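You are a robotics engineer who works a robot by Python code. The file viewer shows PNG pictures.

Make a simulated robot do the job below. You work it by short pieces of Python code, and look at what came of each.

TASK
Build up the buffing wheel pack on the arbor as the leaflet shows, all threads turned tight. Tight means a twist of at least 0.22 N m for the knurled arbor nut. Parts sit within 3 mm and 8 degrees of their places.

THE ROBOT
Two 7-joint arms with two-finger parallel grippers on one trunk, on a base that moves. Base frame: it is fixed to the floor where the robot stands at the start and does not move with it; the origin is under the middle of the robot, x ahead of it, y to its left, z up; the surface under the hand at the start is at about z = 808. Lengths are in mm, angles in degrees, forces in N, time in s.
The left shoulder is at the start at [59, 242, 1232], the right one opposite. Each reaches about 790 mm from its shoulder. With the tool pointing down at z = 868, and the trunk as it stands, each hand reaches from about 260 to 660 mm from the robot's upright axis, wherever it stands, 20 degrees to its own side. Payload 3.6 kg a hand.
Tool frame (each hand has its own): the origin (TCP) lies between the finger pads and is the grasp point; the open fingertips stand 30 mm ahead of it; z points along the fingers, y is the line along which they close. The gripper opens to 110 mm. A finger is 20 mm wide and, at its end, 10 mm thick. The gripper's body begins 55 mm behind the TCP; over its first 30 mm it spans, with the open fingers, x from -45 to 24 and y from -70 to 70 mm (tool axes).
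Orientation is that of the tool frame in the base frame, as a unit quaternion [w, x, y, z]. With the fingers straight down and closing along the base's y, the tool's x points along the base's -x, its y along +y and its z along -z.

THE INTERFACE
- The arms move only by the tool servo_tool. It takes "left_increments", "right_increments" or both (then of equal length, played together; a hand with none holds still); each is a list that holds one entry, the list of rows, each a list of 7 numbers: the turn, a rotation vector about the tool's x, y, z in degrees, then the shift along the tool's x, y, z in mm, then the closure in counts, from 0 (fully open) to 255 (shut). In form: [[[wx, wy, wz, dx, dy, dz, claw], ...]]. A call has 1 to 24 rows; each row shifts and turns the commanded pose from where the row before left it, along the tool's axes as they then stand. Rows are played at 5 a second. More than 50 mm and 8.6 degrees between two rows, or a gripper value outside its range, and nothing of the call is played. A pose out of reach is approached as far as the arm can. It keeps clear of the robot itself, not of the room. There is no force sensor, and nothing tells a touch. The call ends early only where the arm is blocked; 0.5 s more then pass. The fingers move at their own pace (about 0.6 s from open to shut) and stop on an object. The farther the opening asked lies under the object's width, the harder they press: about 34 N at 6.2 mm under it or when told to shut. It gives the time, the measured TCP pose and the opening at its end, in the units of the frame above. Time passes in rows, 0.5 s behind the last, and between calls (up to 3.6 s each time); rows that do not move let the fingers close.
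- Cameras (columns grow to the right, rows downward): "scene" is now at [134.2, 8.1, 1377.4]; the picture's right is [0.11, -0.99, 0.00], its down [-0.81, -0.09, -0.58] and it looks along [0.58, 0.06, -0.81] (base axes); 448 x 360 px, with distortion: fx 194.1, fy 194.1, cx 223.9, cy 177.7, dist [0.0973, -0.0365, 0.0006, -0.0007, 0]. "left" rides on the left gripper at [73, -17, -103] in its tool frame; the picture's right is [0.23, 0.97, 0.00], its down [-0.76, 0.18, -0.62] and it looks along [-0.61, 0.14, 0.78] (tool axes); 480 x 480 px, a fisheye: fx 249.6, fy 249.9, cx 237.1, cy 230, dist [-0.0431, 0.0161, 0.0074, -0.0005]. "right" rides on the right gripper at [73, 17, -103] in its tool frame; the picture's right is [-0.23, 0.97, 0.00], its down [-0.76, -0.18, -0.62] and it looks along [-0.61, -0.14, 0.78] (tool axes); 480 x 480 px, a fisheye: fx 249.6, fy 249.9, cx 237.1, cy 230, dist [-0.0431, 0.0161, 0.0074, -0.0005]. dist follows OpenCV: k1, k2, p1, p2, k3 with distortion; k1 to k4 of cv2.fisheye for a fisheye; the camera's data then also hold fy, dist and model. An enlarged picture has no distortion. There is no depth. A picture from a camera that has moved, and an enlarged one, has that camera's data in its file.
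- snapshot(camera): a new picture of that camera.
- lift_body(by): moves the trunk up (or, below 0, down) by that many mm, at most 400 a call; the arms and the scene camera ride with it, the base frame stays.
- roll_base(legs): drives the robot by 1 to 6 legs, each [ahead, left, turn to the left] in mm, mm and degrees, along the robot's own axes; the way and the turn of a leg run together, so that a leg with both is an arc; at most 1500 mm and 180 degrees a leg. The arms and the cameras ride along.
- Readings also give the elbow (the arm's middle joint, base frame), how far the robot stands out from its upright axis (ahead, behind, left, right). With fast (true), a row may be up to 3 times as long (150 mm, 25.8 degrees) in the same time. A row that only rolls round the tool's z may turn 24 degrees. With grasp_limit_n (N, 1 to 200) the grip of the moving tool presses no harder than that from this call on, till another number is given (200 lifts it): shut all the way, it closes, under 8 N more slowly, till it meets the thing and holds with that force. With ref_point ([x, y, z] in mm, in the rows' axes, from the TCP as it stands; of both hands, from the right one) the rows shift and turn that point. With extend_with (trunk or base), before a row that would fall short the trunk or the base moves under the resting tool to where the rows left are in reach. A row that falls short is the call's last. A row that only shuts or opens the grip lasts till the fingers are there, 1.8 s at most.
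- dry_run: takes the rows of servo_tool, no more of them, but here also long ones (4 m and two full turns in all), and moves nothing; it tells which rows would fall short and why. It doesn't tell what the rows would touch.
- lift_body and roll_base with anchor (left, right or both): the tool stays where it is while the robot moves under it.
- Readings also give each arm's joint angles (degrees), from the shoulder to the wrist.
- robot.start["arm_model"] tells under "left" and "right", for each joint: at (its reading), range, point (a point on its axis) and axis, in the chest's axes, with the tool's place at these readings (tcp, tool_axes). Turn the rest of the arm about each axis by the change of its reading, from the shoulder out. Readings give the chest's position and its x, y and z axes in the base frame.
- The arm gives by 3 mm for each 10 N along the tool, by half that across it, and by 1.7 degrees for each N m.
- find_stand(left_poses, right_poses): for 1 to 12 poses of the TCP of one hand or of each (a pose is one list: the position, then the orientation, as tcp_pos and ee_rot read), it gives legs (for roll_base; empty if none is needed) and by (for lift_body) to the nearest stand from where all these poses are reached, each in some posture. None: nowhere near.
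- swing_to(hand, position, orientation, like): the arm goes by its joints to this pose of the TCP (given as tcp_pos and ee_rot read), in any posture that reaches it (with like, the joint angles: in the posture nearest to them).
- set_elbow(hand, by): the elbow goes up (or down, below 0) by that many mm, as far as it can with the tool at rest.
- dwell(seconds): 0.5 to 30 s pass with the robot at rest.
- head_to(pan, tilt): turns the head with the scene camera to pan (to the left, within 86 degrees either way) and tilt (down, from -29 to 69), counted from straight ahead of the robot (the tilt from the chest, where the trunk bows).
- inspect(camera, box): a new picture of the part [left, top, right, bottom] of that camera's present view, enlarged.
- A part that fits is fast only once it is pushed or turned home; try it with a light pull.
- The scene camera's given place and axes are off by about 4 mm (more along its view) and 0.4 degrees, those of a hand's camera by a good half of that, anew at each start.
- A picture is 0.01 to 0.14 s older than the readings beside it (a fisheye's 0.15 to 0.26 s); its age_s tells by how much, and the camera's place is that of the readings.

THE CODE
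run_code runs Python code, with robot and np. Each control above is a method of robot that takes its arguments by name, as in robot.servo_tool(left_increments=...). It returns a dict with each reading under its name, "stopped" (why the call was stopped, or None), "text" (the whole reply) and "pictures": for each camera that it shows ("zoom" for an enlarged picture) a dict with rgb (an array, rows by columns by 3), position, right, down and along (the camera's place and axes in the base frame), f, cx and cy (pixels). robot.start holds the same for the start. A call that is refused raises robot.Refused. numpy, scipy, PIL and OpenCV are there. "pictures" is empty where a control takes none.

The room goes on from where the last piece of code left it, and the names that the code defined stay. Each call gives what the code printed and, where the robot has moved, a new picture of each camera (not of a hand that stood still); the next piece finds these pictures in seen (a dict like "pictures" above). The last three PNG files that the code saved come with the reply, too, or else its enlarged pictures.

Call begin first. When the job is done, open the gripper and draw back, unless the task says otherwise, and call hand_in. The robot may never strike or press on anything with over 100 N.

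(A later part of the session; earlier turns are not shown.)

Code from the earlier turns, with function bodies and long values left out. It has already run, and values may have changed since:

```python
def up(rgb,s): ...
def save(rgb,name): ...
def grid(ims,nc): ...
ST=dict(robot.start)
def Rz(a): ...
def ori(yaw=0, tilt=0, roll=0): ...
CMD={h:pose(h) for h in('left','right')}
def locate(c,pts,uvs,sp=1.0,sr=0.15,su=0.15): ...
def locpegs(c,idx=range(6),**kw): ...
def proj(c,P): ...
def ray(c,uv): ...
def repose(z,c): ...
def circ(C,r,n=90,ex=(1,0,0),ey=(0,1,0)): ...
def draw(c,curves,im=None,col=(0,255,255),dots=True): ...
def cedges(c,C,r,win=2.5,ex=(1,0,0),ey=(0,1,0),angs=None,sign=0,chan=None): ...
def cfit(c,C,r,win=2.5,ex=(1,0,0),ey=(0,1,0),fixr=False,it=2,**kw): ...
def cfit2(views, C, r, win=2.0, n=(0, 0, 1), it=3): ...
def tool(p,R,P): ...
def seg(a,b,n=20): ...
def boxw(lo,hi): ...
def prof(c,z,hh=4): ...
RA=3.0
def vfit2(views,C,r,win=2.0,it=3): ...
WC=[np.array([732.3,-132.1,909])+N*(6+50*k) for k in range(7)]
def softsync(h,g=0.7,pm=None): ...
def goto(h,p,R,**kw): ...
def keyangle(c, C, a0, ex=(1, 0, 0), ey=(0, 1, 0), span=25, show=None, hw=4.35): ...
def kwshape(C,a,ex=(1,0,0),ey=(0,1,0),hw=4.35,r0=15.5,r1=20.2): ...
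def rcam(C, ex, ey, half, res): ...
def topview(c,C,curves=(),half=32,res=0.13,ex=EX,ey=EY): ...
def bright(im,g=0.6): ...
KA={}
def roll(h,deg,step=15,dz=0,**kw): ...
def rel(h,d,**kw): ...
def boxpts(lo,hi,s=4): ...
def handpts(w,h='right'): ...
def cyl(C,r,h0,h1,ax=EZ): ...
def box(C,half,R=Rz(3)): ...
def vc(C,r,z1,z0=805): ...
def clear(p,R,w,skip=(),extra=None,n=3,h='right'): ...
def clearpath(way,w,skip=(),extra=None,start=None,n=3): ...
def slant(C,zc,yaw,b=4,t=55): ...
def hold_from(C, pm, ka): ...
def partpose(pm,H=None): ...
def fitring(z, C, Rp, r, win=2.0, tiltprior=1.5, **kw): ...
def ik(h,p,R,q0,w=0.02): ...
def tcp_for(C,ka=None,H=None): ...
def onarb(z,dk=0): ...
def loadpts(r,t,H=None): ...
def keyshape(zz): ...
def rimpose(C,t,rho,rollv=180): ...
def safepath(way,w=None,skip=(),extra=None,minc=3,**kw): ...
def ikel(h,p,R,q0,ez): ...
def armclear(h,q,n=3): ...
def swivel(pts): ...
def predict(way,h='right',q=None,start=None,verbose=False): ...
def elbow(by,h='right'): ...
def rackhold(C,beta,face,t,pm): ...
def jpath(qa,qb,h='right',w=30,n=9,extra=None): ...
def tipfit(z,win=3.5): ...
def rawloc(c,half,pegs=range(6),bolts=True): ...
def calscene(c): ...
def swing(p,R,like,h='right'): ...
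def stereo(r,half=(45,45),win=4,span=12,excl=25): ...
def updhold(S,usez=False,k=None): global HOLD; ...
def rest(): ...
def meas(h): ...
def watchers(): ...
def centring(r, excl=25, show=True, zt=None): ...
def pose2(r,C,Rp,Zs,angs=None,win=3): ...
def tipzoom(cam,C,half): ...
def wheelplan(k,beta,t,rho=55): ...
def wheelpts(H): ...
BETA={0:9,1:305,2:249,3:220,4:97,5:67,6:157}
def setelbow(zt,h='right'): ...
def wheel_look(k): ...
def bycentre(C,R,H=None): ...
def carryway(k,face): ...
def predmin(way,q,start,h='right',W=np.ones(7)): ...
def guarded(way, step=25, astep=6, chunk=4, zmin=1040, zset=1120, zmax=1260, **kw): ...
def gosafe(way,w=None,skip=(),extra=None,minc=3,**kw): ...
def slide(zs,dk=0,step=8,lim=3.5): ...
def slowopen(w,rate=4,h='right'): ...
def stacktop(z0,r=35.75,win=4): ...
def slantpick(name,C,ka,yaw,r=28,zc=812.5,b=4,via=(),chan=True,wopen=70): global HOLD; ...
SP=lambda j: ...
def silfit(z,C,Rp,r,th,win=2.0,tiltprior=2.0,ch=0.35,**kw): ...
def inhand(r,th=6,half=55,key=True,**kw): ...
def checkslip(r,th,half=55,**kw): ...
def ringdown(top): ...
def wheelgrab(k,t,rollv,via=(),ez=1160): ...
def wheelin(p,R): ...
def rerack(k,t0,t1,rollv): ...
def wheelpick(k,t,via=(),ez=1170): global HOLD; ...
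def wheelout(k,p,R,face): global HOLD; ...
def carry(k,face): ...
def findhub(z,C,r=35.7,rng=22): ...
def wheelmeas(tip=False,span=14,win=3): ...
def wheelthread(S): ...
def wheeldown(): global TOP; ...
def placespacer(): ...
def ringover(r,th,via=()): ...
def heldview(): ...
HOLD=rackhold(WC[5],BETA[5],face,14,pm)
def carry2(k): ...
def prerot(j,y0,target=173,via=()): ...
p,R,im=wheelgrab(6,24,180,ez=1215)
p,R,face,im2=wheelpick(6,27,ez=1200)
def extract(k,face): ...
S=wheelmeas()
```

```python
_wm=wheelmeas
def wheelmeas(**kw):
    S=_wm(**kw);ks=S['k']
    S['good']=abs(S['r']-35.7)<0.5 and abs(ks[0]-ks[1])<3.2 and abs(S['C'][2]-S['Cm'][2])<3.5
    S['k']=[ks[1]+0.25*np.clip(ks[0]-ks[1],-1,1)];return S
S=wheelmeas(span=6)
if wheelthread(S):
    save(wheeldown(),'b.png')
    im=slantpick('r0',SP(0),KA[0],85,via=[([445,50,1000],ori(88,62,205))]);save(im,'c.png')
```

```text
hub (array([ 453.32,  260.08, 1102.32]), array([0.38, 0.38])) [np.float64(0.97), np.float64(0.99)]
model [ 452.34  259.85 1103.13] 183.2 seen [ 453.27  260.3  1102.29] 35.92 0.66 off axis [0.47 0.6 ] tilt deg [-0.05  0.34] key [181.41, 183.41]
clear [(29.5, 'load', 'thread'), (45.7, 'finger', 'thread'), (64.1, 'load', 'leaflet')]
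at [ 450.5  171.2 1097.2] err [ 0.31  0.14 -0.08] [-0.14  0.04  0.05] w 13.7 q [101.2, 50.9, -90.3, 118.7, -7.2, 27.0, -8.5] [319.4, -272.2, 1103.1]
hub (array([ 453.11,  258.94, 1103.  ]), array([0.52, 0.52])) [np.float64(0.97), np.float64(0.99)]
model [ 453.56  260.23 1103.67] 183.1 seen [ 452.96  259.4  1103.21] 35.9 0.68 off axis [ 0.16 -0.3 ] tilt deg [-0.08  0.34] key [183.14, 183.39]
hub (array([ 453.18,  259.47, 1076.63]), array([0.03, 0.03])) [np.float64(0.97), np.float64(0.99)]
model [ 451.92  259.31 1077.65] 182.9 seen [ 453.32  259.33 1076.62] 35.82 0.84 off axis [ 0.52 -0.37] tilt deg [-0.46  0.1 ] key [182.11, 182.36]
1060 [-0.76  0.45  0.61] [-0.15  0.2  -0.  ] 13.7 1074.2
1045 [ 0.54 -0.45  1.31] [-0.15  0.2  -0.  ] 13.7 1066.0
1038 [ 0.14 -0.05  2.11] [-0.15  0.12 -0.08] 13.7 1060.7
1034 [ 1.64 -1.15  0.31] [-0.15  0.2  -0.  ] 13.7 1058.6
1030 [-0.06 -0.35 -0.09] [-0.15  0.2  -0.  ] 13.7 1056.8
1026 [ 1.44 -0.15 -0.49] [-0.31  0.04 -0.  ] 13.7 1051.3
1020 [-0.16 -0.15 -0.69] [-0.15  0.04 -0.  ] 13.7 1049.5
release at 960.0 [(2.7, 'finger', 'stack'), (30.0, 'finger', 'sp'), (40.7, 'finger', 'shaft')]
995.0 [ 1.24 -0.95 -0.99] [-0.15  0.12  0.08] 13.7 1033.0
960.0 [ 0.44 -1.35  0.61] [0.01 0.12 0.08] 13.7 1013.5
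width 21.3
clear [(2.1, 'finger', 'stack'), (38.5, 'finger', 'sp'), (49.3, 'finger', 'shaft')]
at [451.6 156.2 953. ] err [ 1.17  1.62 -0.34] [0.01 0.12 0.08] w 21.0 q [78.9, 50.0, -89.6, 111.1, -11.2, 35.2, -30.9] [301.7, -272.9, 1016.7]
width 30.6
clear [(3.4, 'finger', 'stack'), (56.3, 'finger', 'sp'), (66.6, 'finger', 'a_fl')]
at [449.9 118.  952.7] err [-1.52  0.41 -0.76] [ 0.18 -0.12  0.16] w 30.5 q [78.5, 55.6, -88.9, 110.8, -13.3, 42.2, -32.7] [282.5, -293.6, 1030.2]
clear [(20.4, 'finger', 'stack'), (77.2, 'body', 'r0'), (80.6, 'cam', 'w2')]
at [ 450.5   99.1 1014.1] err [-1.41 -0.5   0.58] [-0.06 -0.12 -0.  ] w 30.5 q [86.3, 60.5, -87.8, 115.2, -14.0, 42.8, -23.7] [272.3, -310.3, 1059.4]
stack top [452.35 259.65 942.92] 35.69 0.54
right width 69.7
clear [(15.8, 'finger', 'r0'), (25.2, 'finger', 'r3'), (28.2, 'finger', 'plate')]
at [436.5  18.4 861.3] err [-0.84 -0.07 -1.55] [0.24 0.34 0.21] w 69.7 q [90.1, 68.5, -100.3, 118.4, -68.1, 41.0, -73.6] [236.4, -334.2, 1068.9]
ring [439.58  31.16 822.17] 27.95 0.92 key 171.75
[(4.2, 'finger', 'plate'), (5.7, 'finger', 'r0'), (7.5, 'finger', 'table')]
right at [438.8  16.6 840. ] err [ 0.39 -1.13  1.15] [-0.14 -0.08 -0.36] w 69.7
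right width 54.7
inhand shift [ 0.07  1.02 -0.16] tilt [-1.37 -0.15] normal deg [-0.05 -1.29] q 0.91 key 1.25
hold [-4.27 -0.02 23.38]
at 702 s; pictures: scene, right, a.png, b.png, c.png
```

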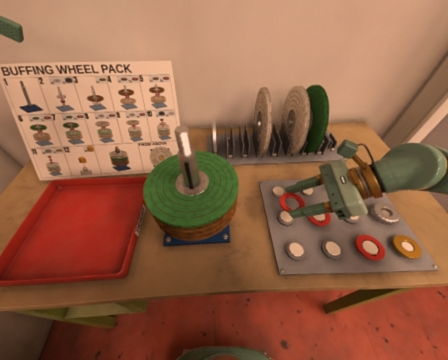

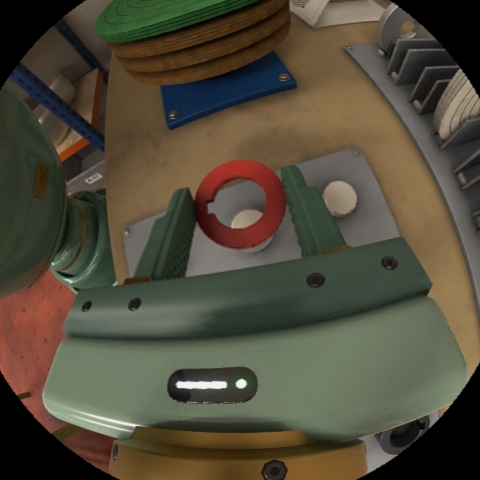

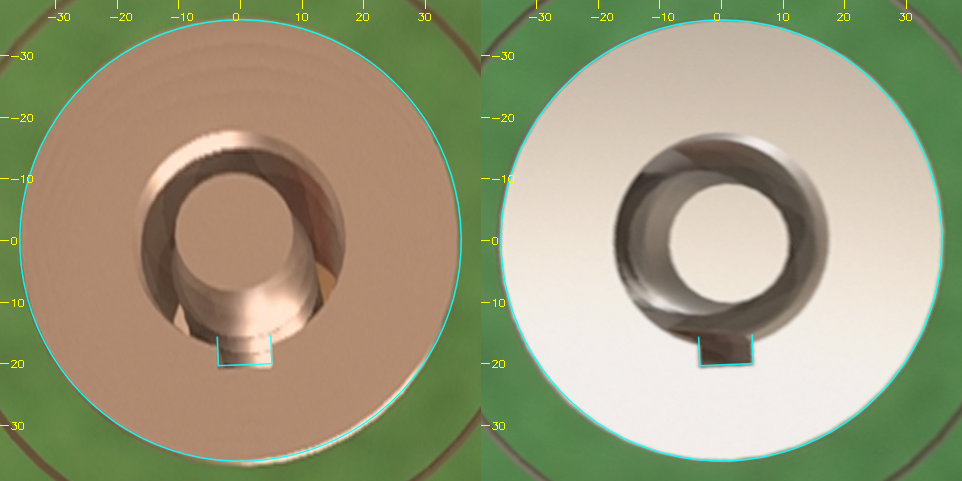

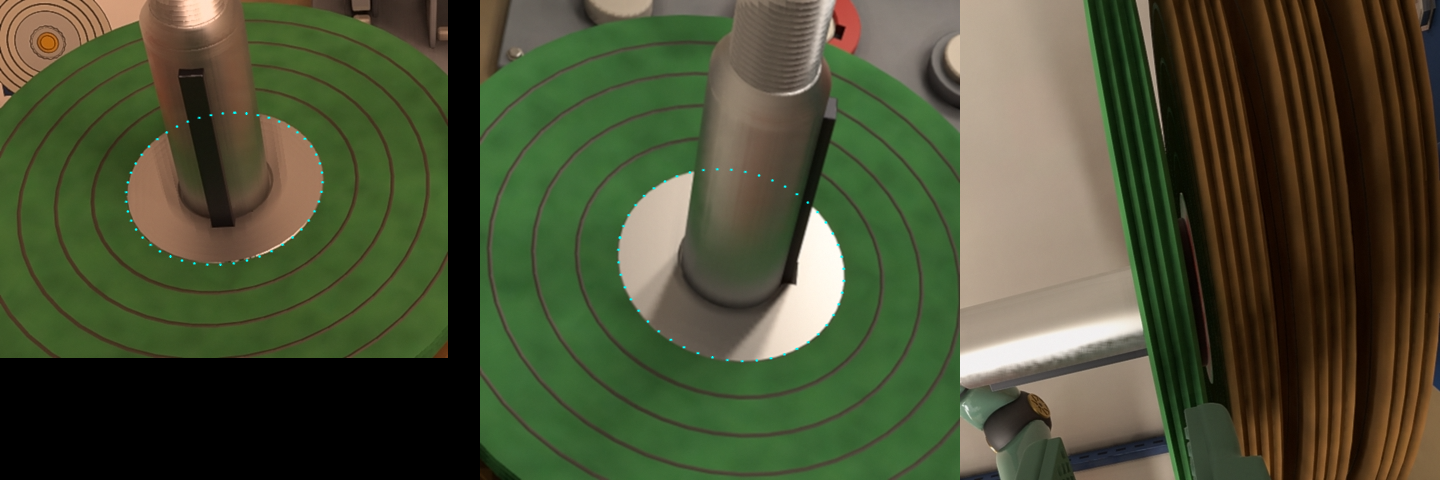

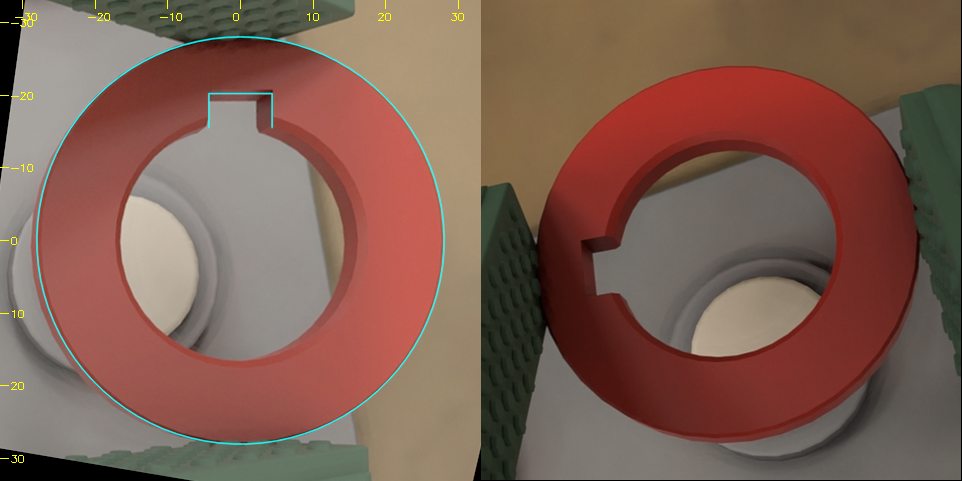

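```python
placespacer()
p,R,im=wheelgrab(1,50,180,via=[([500,60,1060],ori(70,48,180)),([570,-60,1060],ori(20,48,180))],ez=1180);save(up(im,1.3),'c.png')
```

```text
clear [(16.5, 'load', 'thread'), (20.3, 'finger', 'thread'), (62.2, 'finger', 'r0')]
at [ 454.7  242.3 1118.2] err [ 0.55 -2.06  0.1 ] [ 0.32  0.08 -0.35] w 54.7 q [121.5, 28.7, -88.9, 104.1, -67.2, 55.7, -39.7] [372.2, -173.7, 1200.5]
goto [ 454.15  244.36 1112.1 ] bias [ 0.51 -0.73  0.91] [ 0.21  0.07 -0.16]
tip [ 451.17  260.4  1078.  ] 1.0 part [ 452.49  259.5  1077.82] off [ 1.32 -0.9 ]
1050 [-0.85  1.34  2.  ] [-0.45  0.17  0.34] 54.7 1177.4
1036 [0.55 0.24 0.9 ] [-0.45  0.17  0.34] 54.7 1170.0
1030 [-0.55 -0.26 -0.4 ] [-0.3   0.17  0.34] 54.7 1168.3
1026 [-1.05 -1.36 -0.4 ] [-0.34  0.21  0.26] 54.7 1162.8
1022 [-1.15 -0.16 -0.4 ] [-0.12  0.22  0.26] 54.7 1162.4
1017 [-0.15  0.34  1.2 ] [-0.08  0.18  0.15] 54.7 1159.7
1010 [-0.35 -0.36  1.6 ] [-0.12  0.22  0.26] 54.7 1158.8
release at 954.6242829797477 [(1.5, 'finger', 'stack'), (15.6, 'finger', 'key'), (18.8, 'finger', 'shaft')]
985.0 [ 0.25 -0.06 -1.1 ] [-0.23  0.1   0.3 ] 54.7 1140.5
960.6 [ 0.05 -0.06  2.27] [-0.19  0.14  0.23] 54.7 1134.1
954.6 [-1.75 -0.86  0.67] [-0.19  0.14  0.23] 54.7 1126.6
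right width 69.2
clear [(8.5, 'finger', 'stack'), (14.4, 'finger', 'key'), (18.0, 'finger', 'shaft')]
at [ 459.8  169.2 1049.1] err [-1.6  -0.28  1.62] [-0.12 -0.17  0.03] w 69.2 q [113.9, 41.8, -92.3, 111.8, -68.6, 54.9, -50.1] [344.3, -237.8, 1155.8]
right width 32.6
clear [(19.4, 'finger', 'w1'), (23.8, 'finger', 'w2'), (56.1, 'finger', 'shaft')]
at [ 616.8  -82.6 1004.3] err [-0.11 -0.53  0.81] [-0.33 -0.06 -0.12] w 32.6 q [119.8, 58.7, -108.8, 114.2, -147.3, 65.7, 50.1] [277.6, -306.8, 1159.4]
elbow None [123.8, 57.4, -115.1, 113.9, -146.6, 62.4, 53.8] [279.4, -298.6, 1177.3] [(135.7, 'wr', 'w1')]
goto [ 616.91  -82.07 1003.49] bias [ 0.04 -1.01  1.59] [-0.41 -0.07 -0.09]
at 732 s; pictures: scene, right, a.png, b.png, c.png
```

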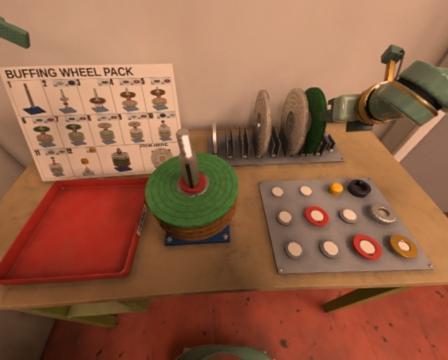

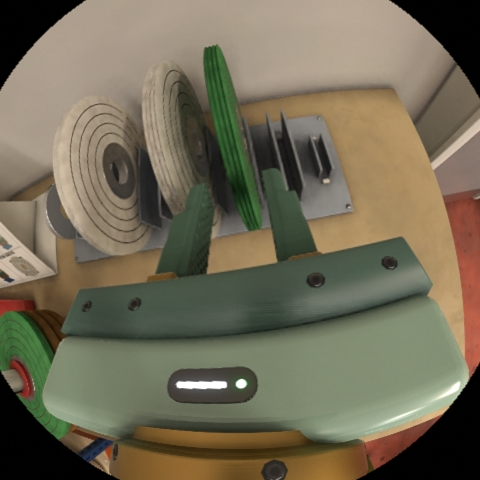

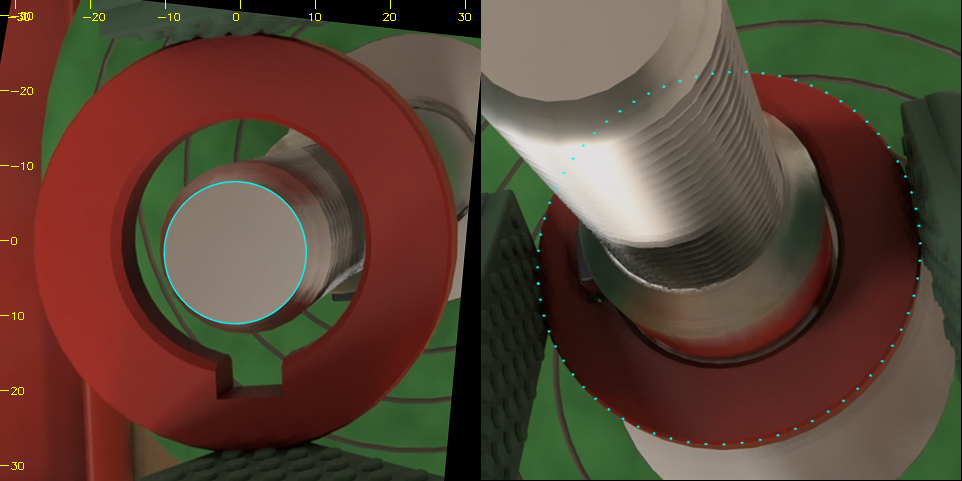

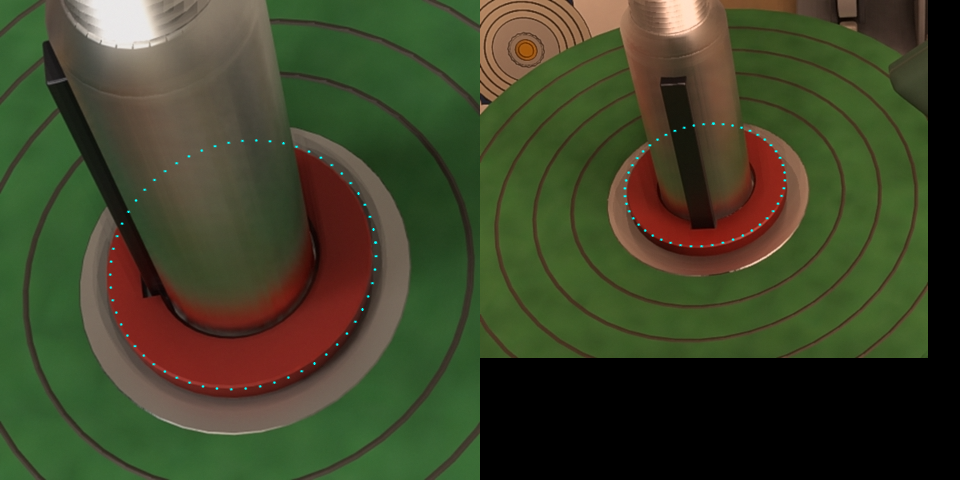

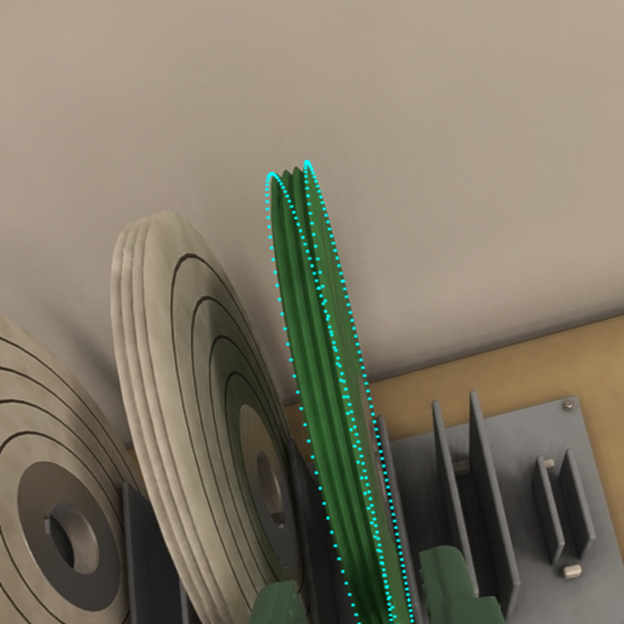

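```python
import io,contextlib
def quiet(f,*a,**k):
    b=io.StringIO()
    try:
        with contextlib.redirect_stdout(b): return f(*a,**k)
    except Exception:
        print(b.getvalue()[-2500:]);raise
pm=quiet(wheelin,p,R);quiet(rerack,1,50,23,180)
p,R,im=quiet(wheelgrab,1,50,180,ez=1180);pm=quiet(wheelin,p,R);quiet(rerack,1,50,23,180)
p,R,im2=quiet(wheelgrab,1,50,180,ez=1180);print(BETA);save(grid([im,im2],2),'a.png')
```

```text
{0: 43, 1: 251, 2: 249, 3: 220, 4: 97, 5: 48, 6: 205}
at 764 s; pictures: scene, a.png
```

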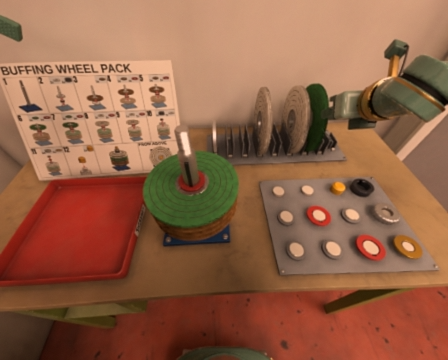

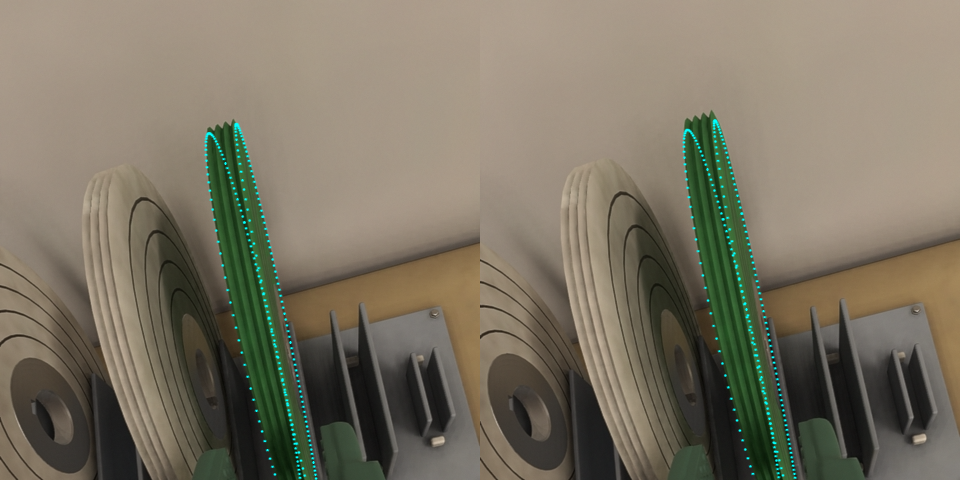

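```python
pm=quiet(wheelin,p,R);quiet(rerack,1,50,23,180)
p,R,face,im=quiet(wheelpick,1,42,ez=1180);print(BETA,face)
quiet(wheelout,1,p,R,face);quiet(extract,1,face);carry2(1)
S=wheelmeas();save(grid(S['ims']+[im],3),'b.png');print(S['good'],S['pm'][1].T@(S['C']-S['pm'][0]),HOLD[0])
```

```text
{0: 43, 1: 224, 2: 249, 3: 220, 4: 97, 5: 48, 6: 205} 1
clear [(19.8, 'load', 'thread'), (52.4, 'load', 'w2'), (62.3, 'finger', 'thread')]
elbow None [108.7, 50.6, -94.1, 114.2, -3.7, 36.4, -12.0] [319.7, -273.7, 1124.4] [(172.0, 'wr', 'stack')]
at [ 459.6  159.4 1118.1] err [-1.25 -0.51 -1.68] [ 0.11 -0.19 -0.09] w 13.6 q [108.7, 50.6, -94.1, 114.2, -3.7, 36.4, -12.0] [319.7, -273.7, 1124.4]
goto [ 460.85  174.91 1107.78] bias [-0.9  -0.07 -0.71] [ 0.08 -0.24 -0.08]
hub (array([ 458.44,  264.35, 1113.38]), array([0.13, 0.13])) [np.float64(0.97), np.float64(0.99)]
model [ 453.07  259.72 1112.99] 183.0 seen [ 458.23  264.13 1113.31] 35.85 0.83 off axis [5.43 4.43] tilt deg [-0.07 -0.06] key [185.27, 184.77]
True [ 4.68 -7.31 89.15] [-0.83 -7.   85.19]
at 802 s; pictures: scene, right, b.png
```

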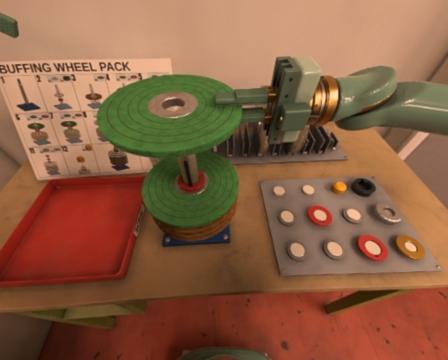

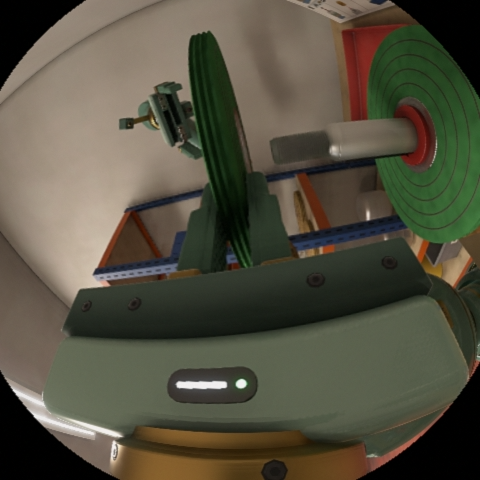

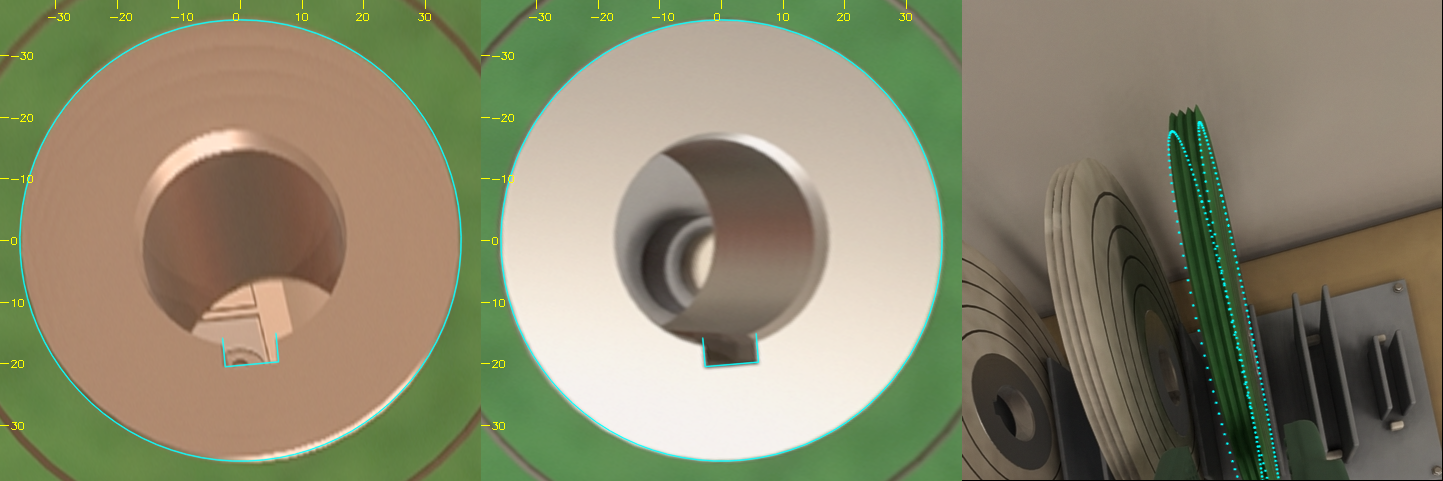

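```python
if wheelthread(S):
    save(wheeldown(),'b.png')
    im=slantpick('r1',SP(1),KA[1],85,via=[([445,20,1010],ori(88,62,205))]);save(im,'c.png')
```

```text
clear [(29.3, 'load', 'thread'), (44.6, 'finger', 'thread'), (63.9, 'load', 'leaflet')]
at [ 452.9  172.  1097.9] err [0.12 1.56 1.1 ] [0.26 0.46 0.16] w 13.6 q [104.7, 50.1, -93.2, 117.1, -2.4, 30.6, -13.2] [326.5, -272.7, 1111.4]
hub (array([ 452.77,  259.94, 1104.66]), array([0.26, 0.26])) [np.float64(0.97), np.float64(0.99)]
model [ 452.86  260.3  1105.28] 183.3 seen [ 452.6   260.02 1104.88] 35.68 0.78 off axis [-0.2   0.32] tilt deg [ 0.2  -0.11] key [183.83, 184.08]
hub (array([ 452.68,  259.8 , 1076.83]), array([0.11, 0.11])) [np.float64(0.98), np.float64(0.99)]
model [ 452.35  259.52 1078.03] 183.1 seen [ 452.54  259.62 1076.85] 35.85 0.86 off axis [-0.26 -0.08] tilt deg [-0.03  0.04] key [181.85, 182.1]
1060 [-0.13  0.28  0.41] [-0.22 -0.12 -0.13] 13.6 1079.5
1045 [ 0.37 -0.12  0.31] [-0.22 -0.12 -0.13] 13.6 1073.6
1038 [-0.03 -0.82  1.51] [-0.14 -0.11  0.03] 13.6 1069.4
1034 [-0.43 -0.62  0.21] [-0.22 -0.12 -0.13] 13.6 1065.3
1030 [ 0.87 -0.92  0.71] [-0.22 -0.12 -0.13] 13.6 1063.0
1026 [0.07 0.38 1.41] [-0.14 -0.11  0.03] 13.6 1061.0
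1020 [-0.13  0.28 -0.49] [-0.22 -0.12 -0.13] 13.6 1055.0
release at 980.0 [(2.3, 'finger', 'stack'), (31.0, 'finger', 'sp'), (41.9, 'finger', 'shaft')]
995.0 [-0.63  0.18  0.31] [-0.22 -0.12  0.03] 13.6 1044.1
980.0 [ 0.47 -0.02  1.11] [-0.14 -0.11  0.03] 13.6 1038.1
width 21.1
clear [(1.7, 'finger', 'stack'), (39.0, 'finger', 'sp'), (49.9, 'finger', 'shaft')]
at [455.1 156.3 972.3] err [ 0.72  1.67 -0.45] [-0.39  0.04 -0.13] w 21.0 q [85.7, 49.8, -93.6, 110.9, -7.8, 37.2, -30.9] [314.2, -270.1, 1039.1]
width 31.4
clear [(2.6, 'finger', 'stack'), (56.2, 'finger', 'sp'), (67.2, 'finger', 'shaft')]
at [456.7 117.8 972.5] err [ 0.14  0.11 -0.16] [ 0.01  0.13 -0.05] w 31.5 q [85.4, 55.2, -93.1, 110.2, -10.2, 44.4, -32.6] [291.7, -291.7, 1042.6]
clear [(19.4, 'finger', 'stack'), (77.9, 'cam', 'w2'), (87.2, 'cam', 'w4')]
at [ 458.1   99.9 1031.9] err [ 0.48  0.18 -0.71] [-0.07  0.13 -0.05] w 31.5 q [93.2, 59.7, -91.9, 113.7, -11.2, 45.6, -23.7] [278.6, -305.3, 1075.4]
stack top [452.76 259.39 963.18] 35.75 0.71
right width 70.3
clear [(15.9, 'finger', 'r1'), (24.9, 'finger', 'r4'), (28.2, 'finger', 'plate')]
at [441.2 -62.7 862.5] err [-0.19  0.51 -0.35] [ 0.04 -0.12  0.07] w 70.3 q [90.6, 77.4, -99.9, 111.7, -59.9, 53.4, -94.3] [194.1, -350.3, 1079.2]
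ring [442.49 -48.77 822.17] 27.98 0.91 key 172.75
[(4.2, 'finger', 'plate'), (7.0, 'finger', 'r1'), (7.5, 'finger', 'table')]
right at [440.1 -61.5 838.7] err [-1.21  0.7  -0.15] [ 0.12  0.16 -0.33] w 70.3
right width 54.3
inhand shift [-0.04  0.65 -0.74] tilt [-1.15  0.23] normal deg [-0.37 -1.12] q 0.91 key -0.25
hold [-5.33 -0.1  21.29]
at 834 s; pictures: scene, right, a.png, b.png, c.png
```

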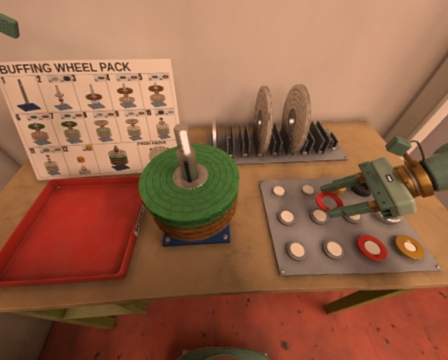

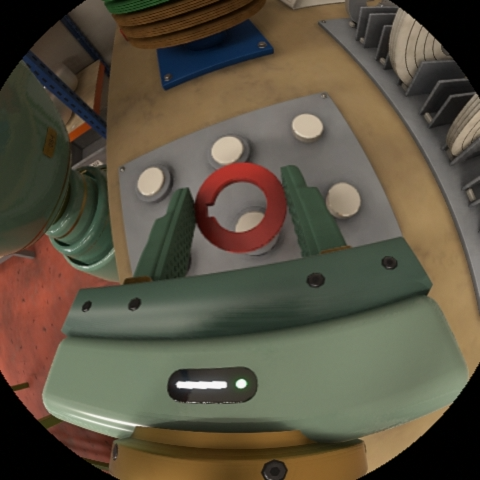

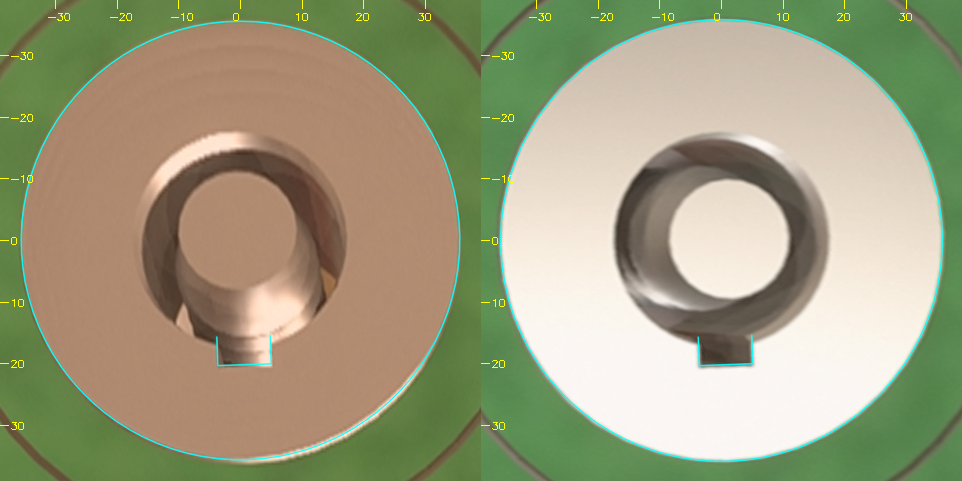

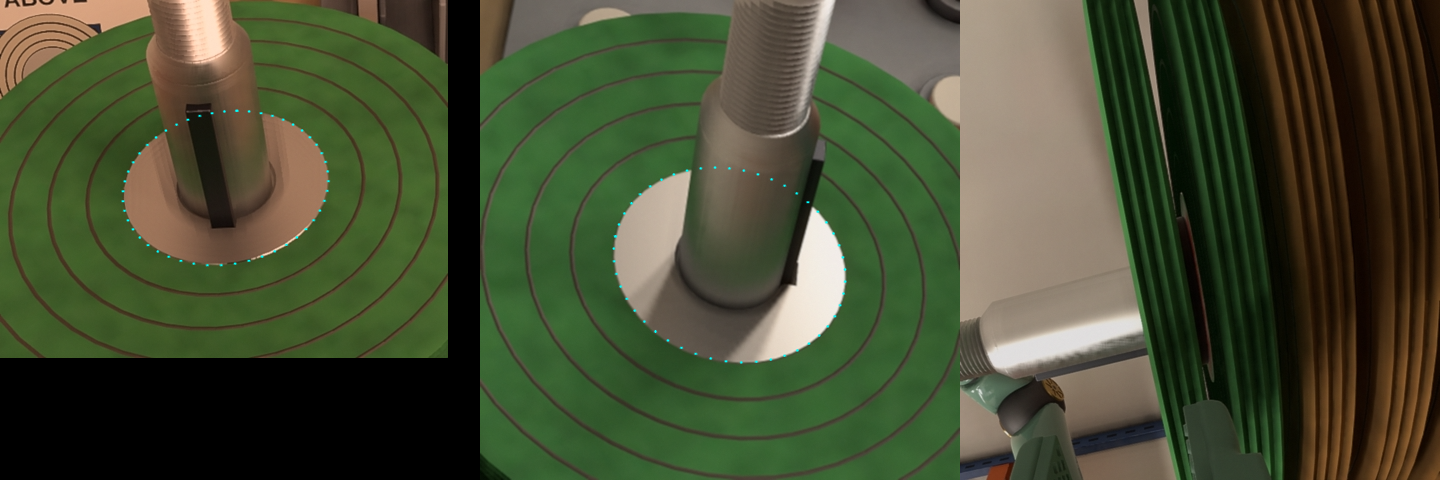

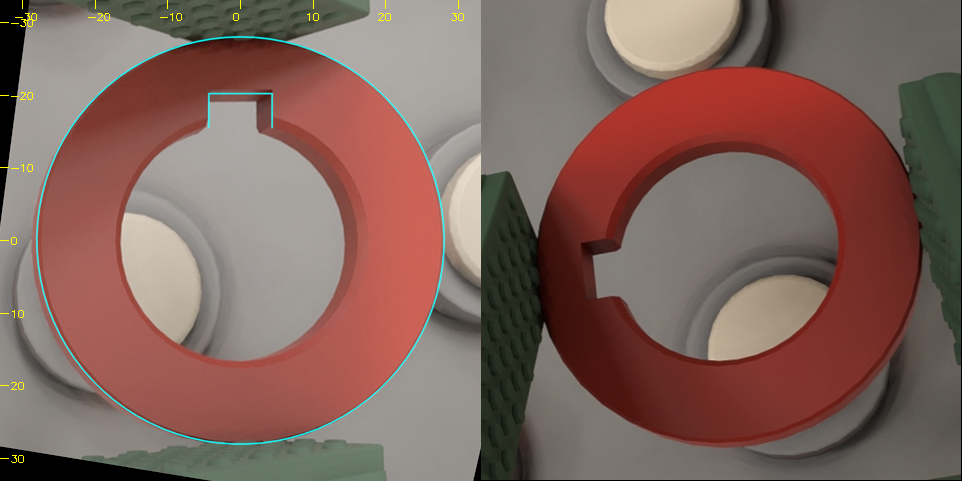

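```python
placespacer()
p,R,im=quiet(wheelgrab,2,50,180,via=[([500,70,1080],ori(70,48,180)),([570,-10,1060],ori(20,48,180))],ez=1180)
pm=quiet(wheelin,p,R);quiet(rerack,2,50,23,180)
p,R,face,im2=quiet(wheelpick,2,41,ez=1180);print(BETA,face);save(grid([im,im2],2),'c.png')
```

```text
clear [(16.5, 'load', 'thread'), (19.9, 'finger', 'thread'), (61.5, 'finger', 'r1')]
at [ 456.2  247.1 1117.3] err [ 1.93  0.44 -0.3 ] [-0.06  0.31 -0.44] w 54.3 q [122.7, 27.8, -91.0, 102.9, -64.5, 54.9, -41.1] [371.9, -172.6, 1209.6]
goto [ 454.27  246.66 1111.6 ] bias [ 2.07 -0.06 -0.52] [-0.05  0.28 -0.3 ]
tip [ 451.56  259.87 1078.  ] 1.0 part [ 453.02  258.74 1077.73] off [ 1.46 -1.13]
1050 [0.23 1.44 0.2 ] [-0.11 -0.19  0.04] 54.3 1184.3
1036 [-1.47 -0.26  1.6 ] [-0.11 -0.19  0.04] 54.3 1176.9
1030 [-0.77  1.14  1.4 ] [-0.11 -0.26  0.19] 54.3 1172.5
1026 [-0.77 -0.16  1.1 ] [-0.11 -0.26  0.19] 54.3 1172.6
1022 [-0.67  1.14  0.9 ] [-0.11 -0.26  0.19] 54.3 1168.8
1017 [-0.97  0.94  1.2 ] [-0.11 -0.26  0.19] 54.3 1165.7
1010 [-1.47  1.24  2.2 ] [-0.11 -0.19  0.04] 54.3 1162.5
release at 975.1227208572798 [(1.1, 'finger', 'stack'), (15.2, 'finger', 'key'), (18.8, 'finger', 'shaft')]
981.1 [-1.07  2.24  0.48] [-0.11 -0.19  0.04] 54.3 1152.5
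975.1 [-0.17 -0.06  0.98] [-0.11 -0.19  0.04] 54.3 1146.4
right width 69.5
clear [(9.2, 'finger', 'stack'), (15.2, 'finger', 'key'), (18.5, 'finger', 'shaft')]
at [ 462.6  172.6 1069.1] err [ 0.99 -0.13  0.87] [-0.05 -0.15  0.01] w 69.5 q [117.3, 40.7, -92.6, 109.9, -65.1, 56.7, -51.1] [350.4, -234.4, 1168.5]
{0: 43, 1: 224, 2: 222, 3: 220, 4: 97, 5: 48, 6: 205} 1
at 877 s; pictures: scene, right, a.png, b.png, c.png
```

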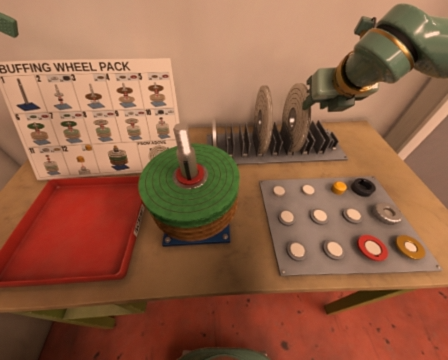

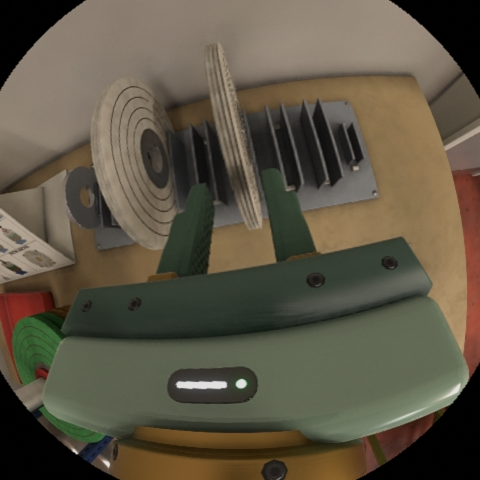

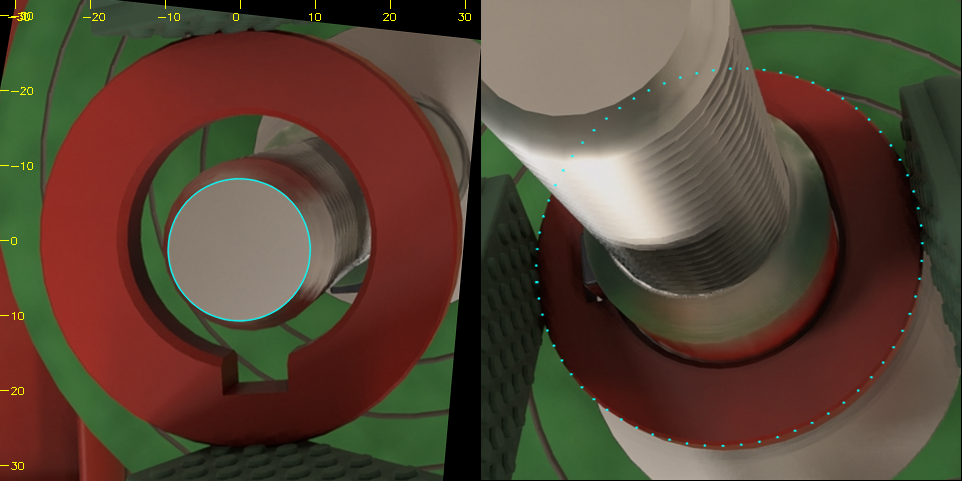

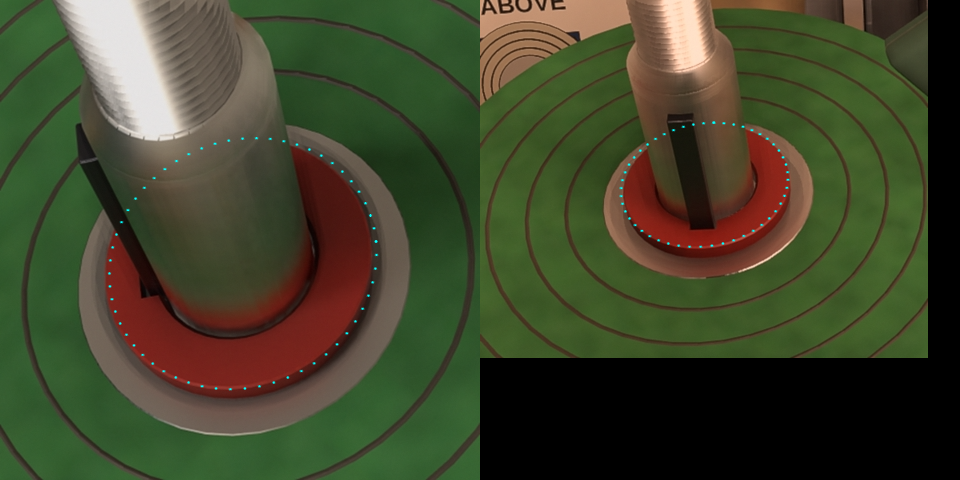

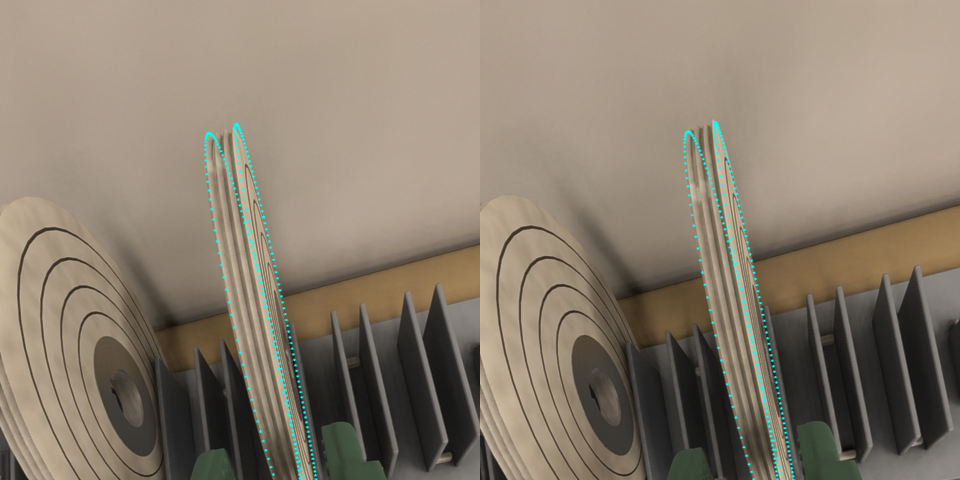

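```python
quiet(wheelout,2,p,R,face);quiet(extract,2,face);carry2(2)
S=wheelmeas();save(grid(S['ims'],2),'b.png');print(S['good'],S['pm'][1].T@(S['C']-S['pm'][0]),HOLD[0])
```

```text
clear [(20.1, 'load', 'thread'), (62.2, 'finger', 'thread'), (63.2, 'load', 'shaft')]
elbow None [109.9, 51.4, -93.4, 113.6, -9.2, 36.1, -7.5] [314.9, -277.6, 1132.2] [(171.3, 'wr', 'stack')]
at [ 458.3  161.2 1119.7] err [-0.77  1.25 -0.23] [ 0.12 -0.22 -0.25] w 13.8 q [106.0, 50.9, -91.1, 115.1, -6.7, 34.6, -8.9] [318.0, -272.7, 1117.0]
goto [ 459.07  174.95 1107.93] bias [-0.51  1.21  0.44] [ 0.18 -0.3  -0.3 ]
hub (array([ 454.82,  261.52, 1114.57]), array([0.14, 0.14])) [np.float64(0.92), np.float64(0.86)]
model [ 453.6   259.93 1115.23] 183.2 seen [ 454.49  261.31 1114.45] 35.66 0.81 off axis [1.69 1.61] tilt deg [0.53 0.19] key [185.97, 186.47]
True [ 1.11 -6.22 86.3 ] [ 0.12 -7.   84.99]
at 900 s; pictures: scene, right, b.png
```

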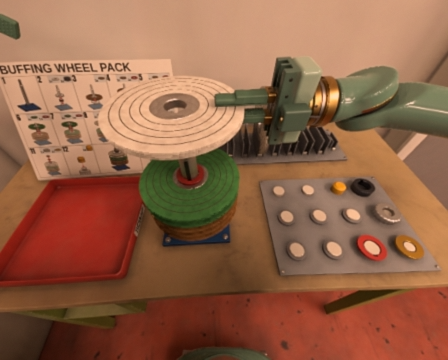

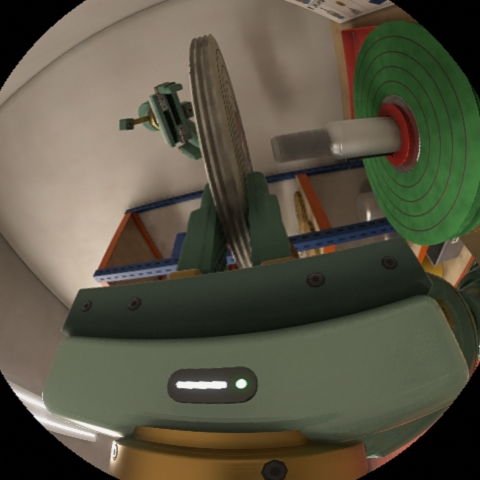

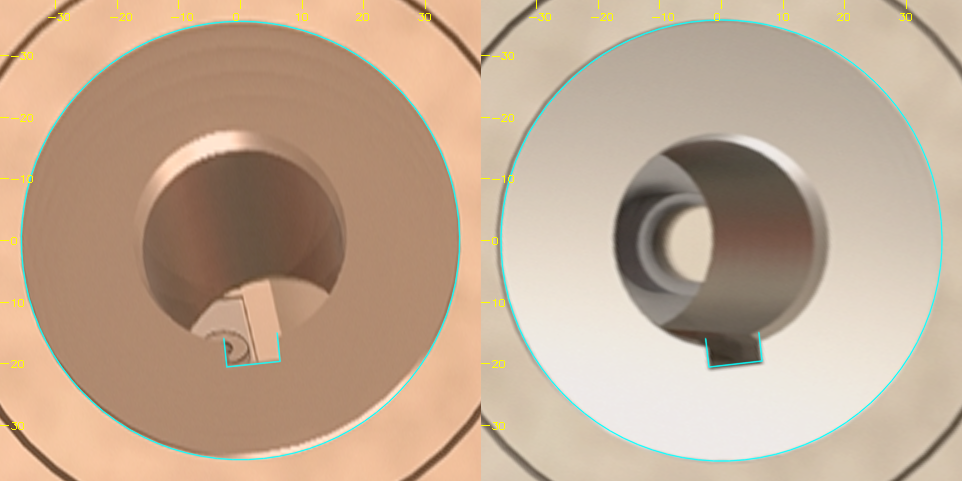

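```python
if wheelthread(S):
    save(wheeldown(),'b.png')
    im=slantpick('r5',SP(5),KA[5],82,via=[([440,0,1020],ori(88,62,205))]);save(im,'c.png')
```

```text
clear [(29.5, 'load', 'thread'), (43.2, 'finger', 'thread'), (63.6, 'finger', 'shaft')]
at [ 454.5  172.2 1097.2] err [ 1.03 -1.2   0.29] [-0.06  0.1   0.12] w 13.8 q [102.3, 50.4, -90.8, 118.3, -5.6, 27.1, -9.6] [321.5, -270.9, 1103.1]
hub (array([ 453.73,  259.92, 1103.11]), array([0.01, 0.01])) [np.float64(0.94), np.float64(0.86)]
model [ 453.46  258.24 1103.99] 183.3 seen [ 453.26  259.54 1103.21] 35.77 0.86 off axis [ 0.46 -0.16] tilt deg [0.33 0.16] key [182.26, 183.26]
hub (array([ 453.61,  259.89, 1076.46]), array([0.03, 0.03])) [np.float64(0.94), np.float64(0.85)]
model [ 452.84  260.22 1077.47] 182.9 seen [ 453.3   259.74 1076.55] 35.72 0.78 off axis [0.5  0.04] tilt deg [0.35 0.14] key [183.2, 182.95]
1060 [-1.09  1.    0.3 ] [-0.06  0.1  -0.06] 13.8 1073.3
1045 [-0.79  0.3   1.  ] [-0.06  0.1  -0.06] 13.8 1064.6
1038 [-0.39  1.2  -0.6 ] [-0.06  0.1  -0.06] 13.8 1057.3
1034 [-0.59  0.5   0.7 ] [-0.06  0.1  -0.06] 13.8 1054.7
1030 [-0.99  0.3   0.6 ] [-0.06  0.1  -0.06] 13.8 1054.3
1026 [-3.49  1.4   0.1 ] [-0.06  0.1  -0.06] 13.8 1051.9
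1020 [-0.99  0.1  -0.6 ] [-0.06  0.02 -0.3 ] 13.8 1046.4
release at 1000.0 [(2.4, 'finger', 'stack'), (29.2, 'finger', 'sp'), (40.1, 'finger', 'shaft')]
1000.0 [-1.39  0.4  -0.7 ] [-0.22  0.1  -0.06] 13.8 1033.2
width 21.1
clear [(1.8, 'finger', 'stack'), (38.1, 'finger', 'sp'), (49.0, 'finger', 'shaft')]
at [454.9 155.6 993.1] err [0.98 0.9  0.21] [-0.55  0.01  0.02] w 21.1 q [85.3, 51.2, -90.2, 113.9, -9.9, 33.0, -24.8] [306.1, -276.1, 1043.0]
width 31.2
clear [(2.8, 'finger', 'stack'), (56.2, 'finger', 'sp'), (67.2, 'finger', 'shaft')]
at [454.5 116.7 993.3] err [-0.29 -1.01  0.45] [-0.06  0.18  0.02] w 31.2 q [84.6, 56.9, -89.3, 113.5, -11.8, 40.4, -26.9] [284.4, -295.6, 1047.6]
clear [(19.7, 'finger', 'stack'), (87.3, 'finger', 'sp'), (98.0, 'finger', 'shaft')]
at [ 455.1   98.9 1054.4] err [-0.11 -0.82  1.57] [-0.06  0.18  0.02] w 31.2 q [92.9, 61.3, -88.2, 116.5, -12.8, 42.0, -17.6] [273.1, -310.0, 1079.8]
stack top [452.62 259.34 983.42] 35.74 0.54
right width 70.0
clear [(15.9, 'finger', 'r5'), (23.4, 'finger', 'r2'), (28.2, 'finger', 'plate')]
at [ 362.2 -150.4  862. ] err [ 0.13 -1.29 -0.85] [0.12 0.06 0.1 ] w 70.0 q [89.1, 97.4, -102.2, 116.3, -57.9, 62.4, -110.4] [87.4, -366.9, 1101.5]
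ring [ 364.04 -135.5   822.17] 28.03 0.9 key 173.0
[(4.2, 'finger', 'plate'), (6.8, 'finger', 'r5'), (7.5, 'finger', 'table')]
right at [ 362.8 -150.   838.5] err [ 0.63 -1.14 -0.35] [0.12 0.06 0.1 ] w 70.0
right width 54.6
inhand shift [-0.07 -0.32 -1.48] tilt [-1.32 -0.15] normal deg [-0.01 -1.29] q 0.94 key -0.25
hold [-5.86 -0.04 21.92]
at 932 s; pictures: scene, right, a.png, b.png, c.png
```

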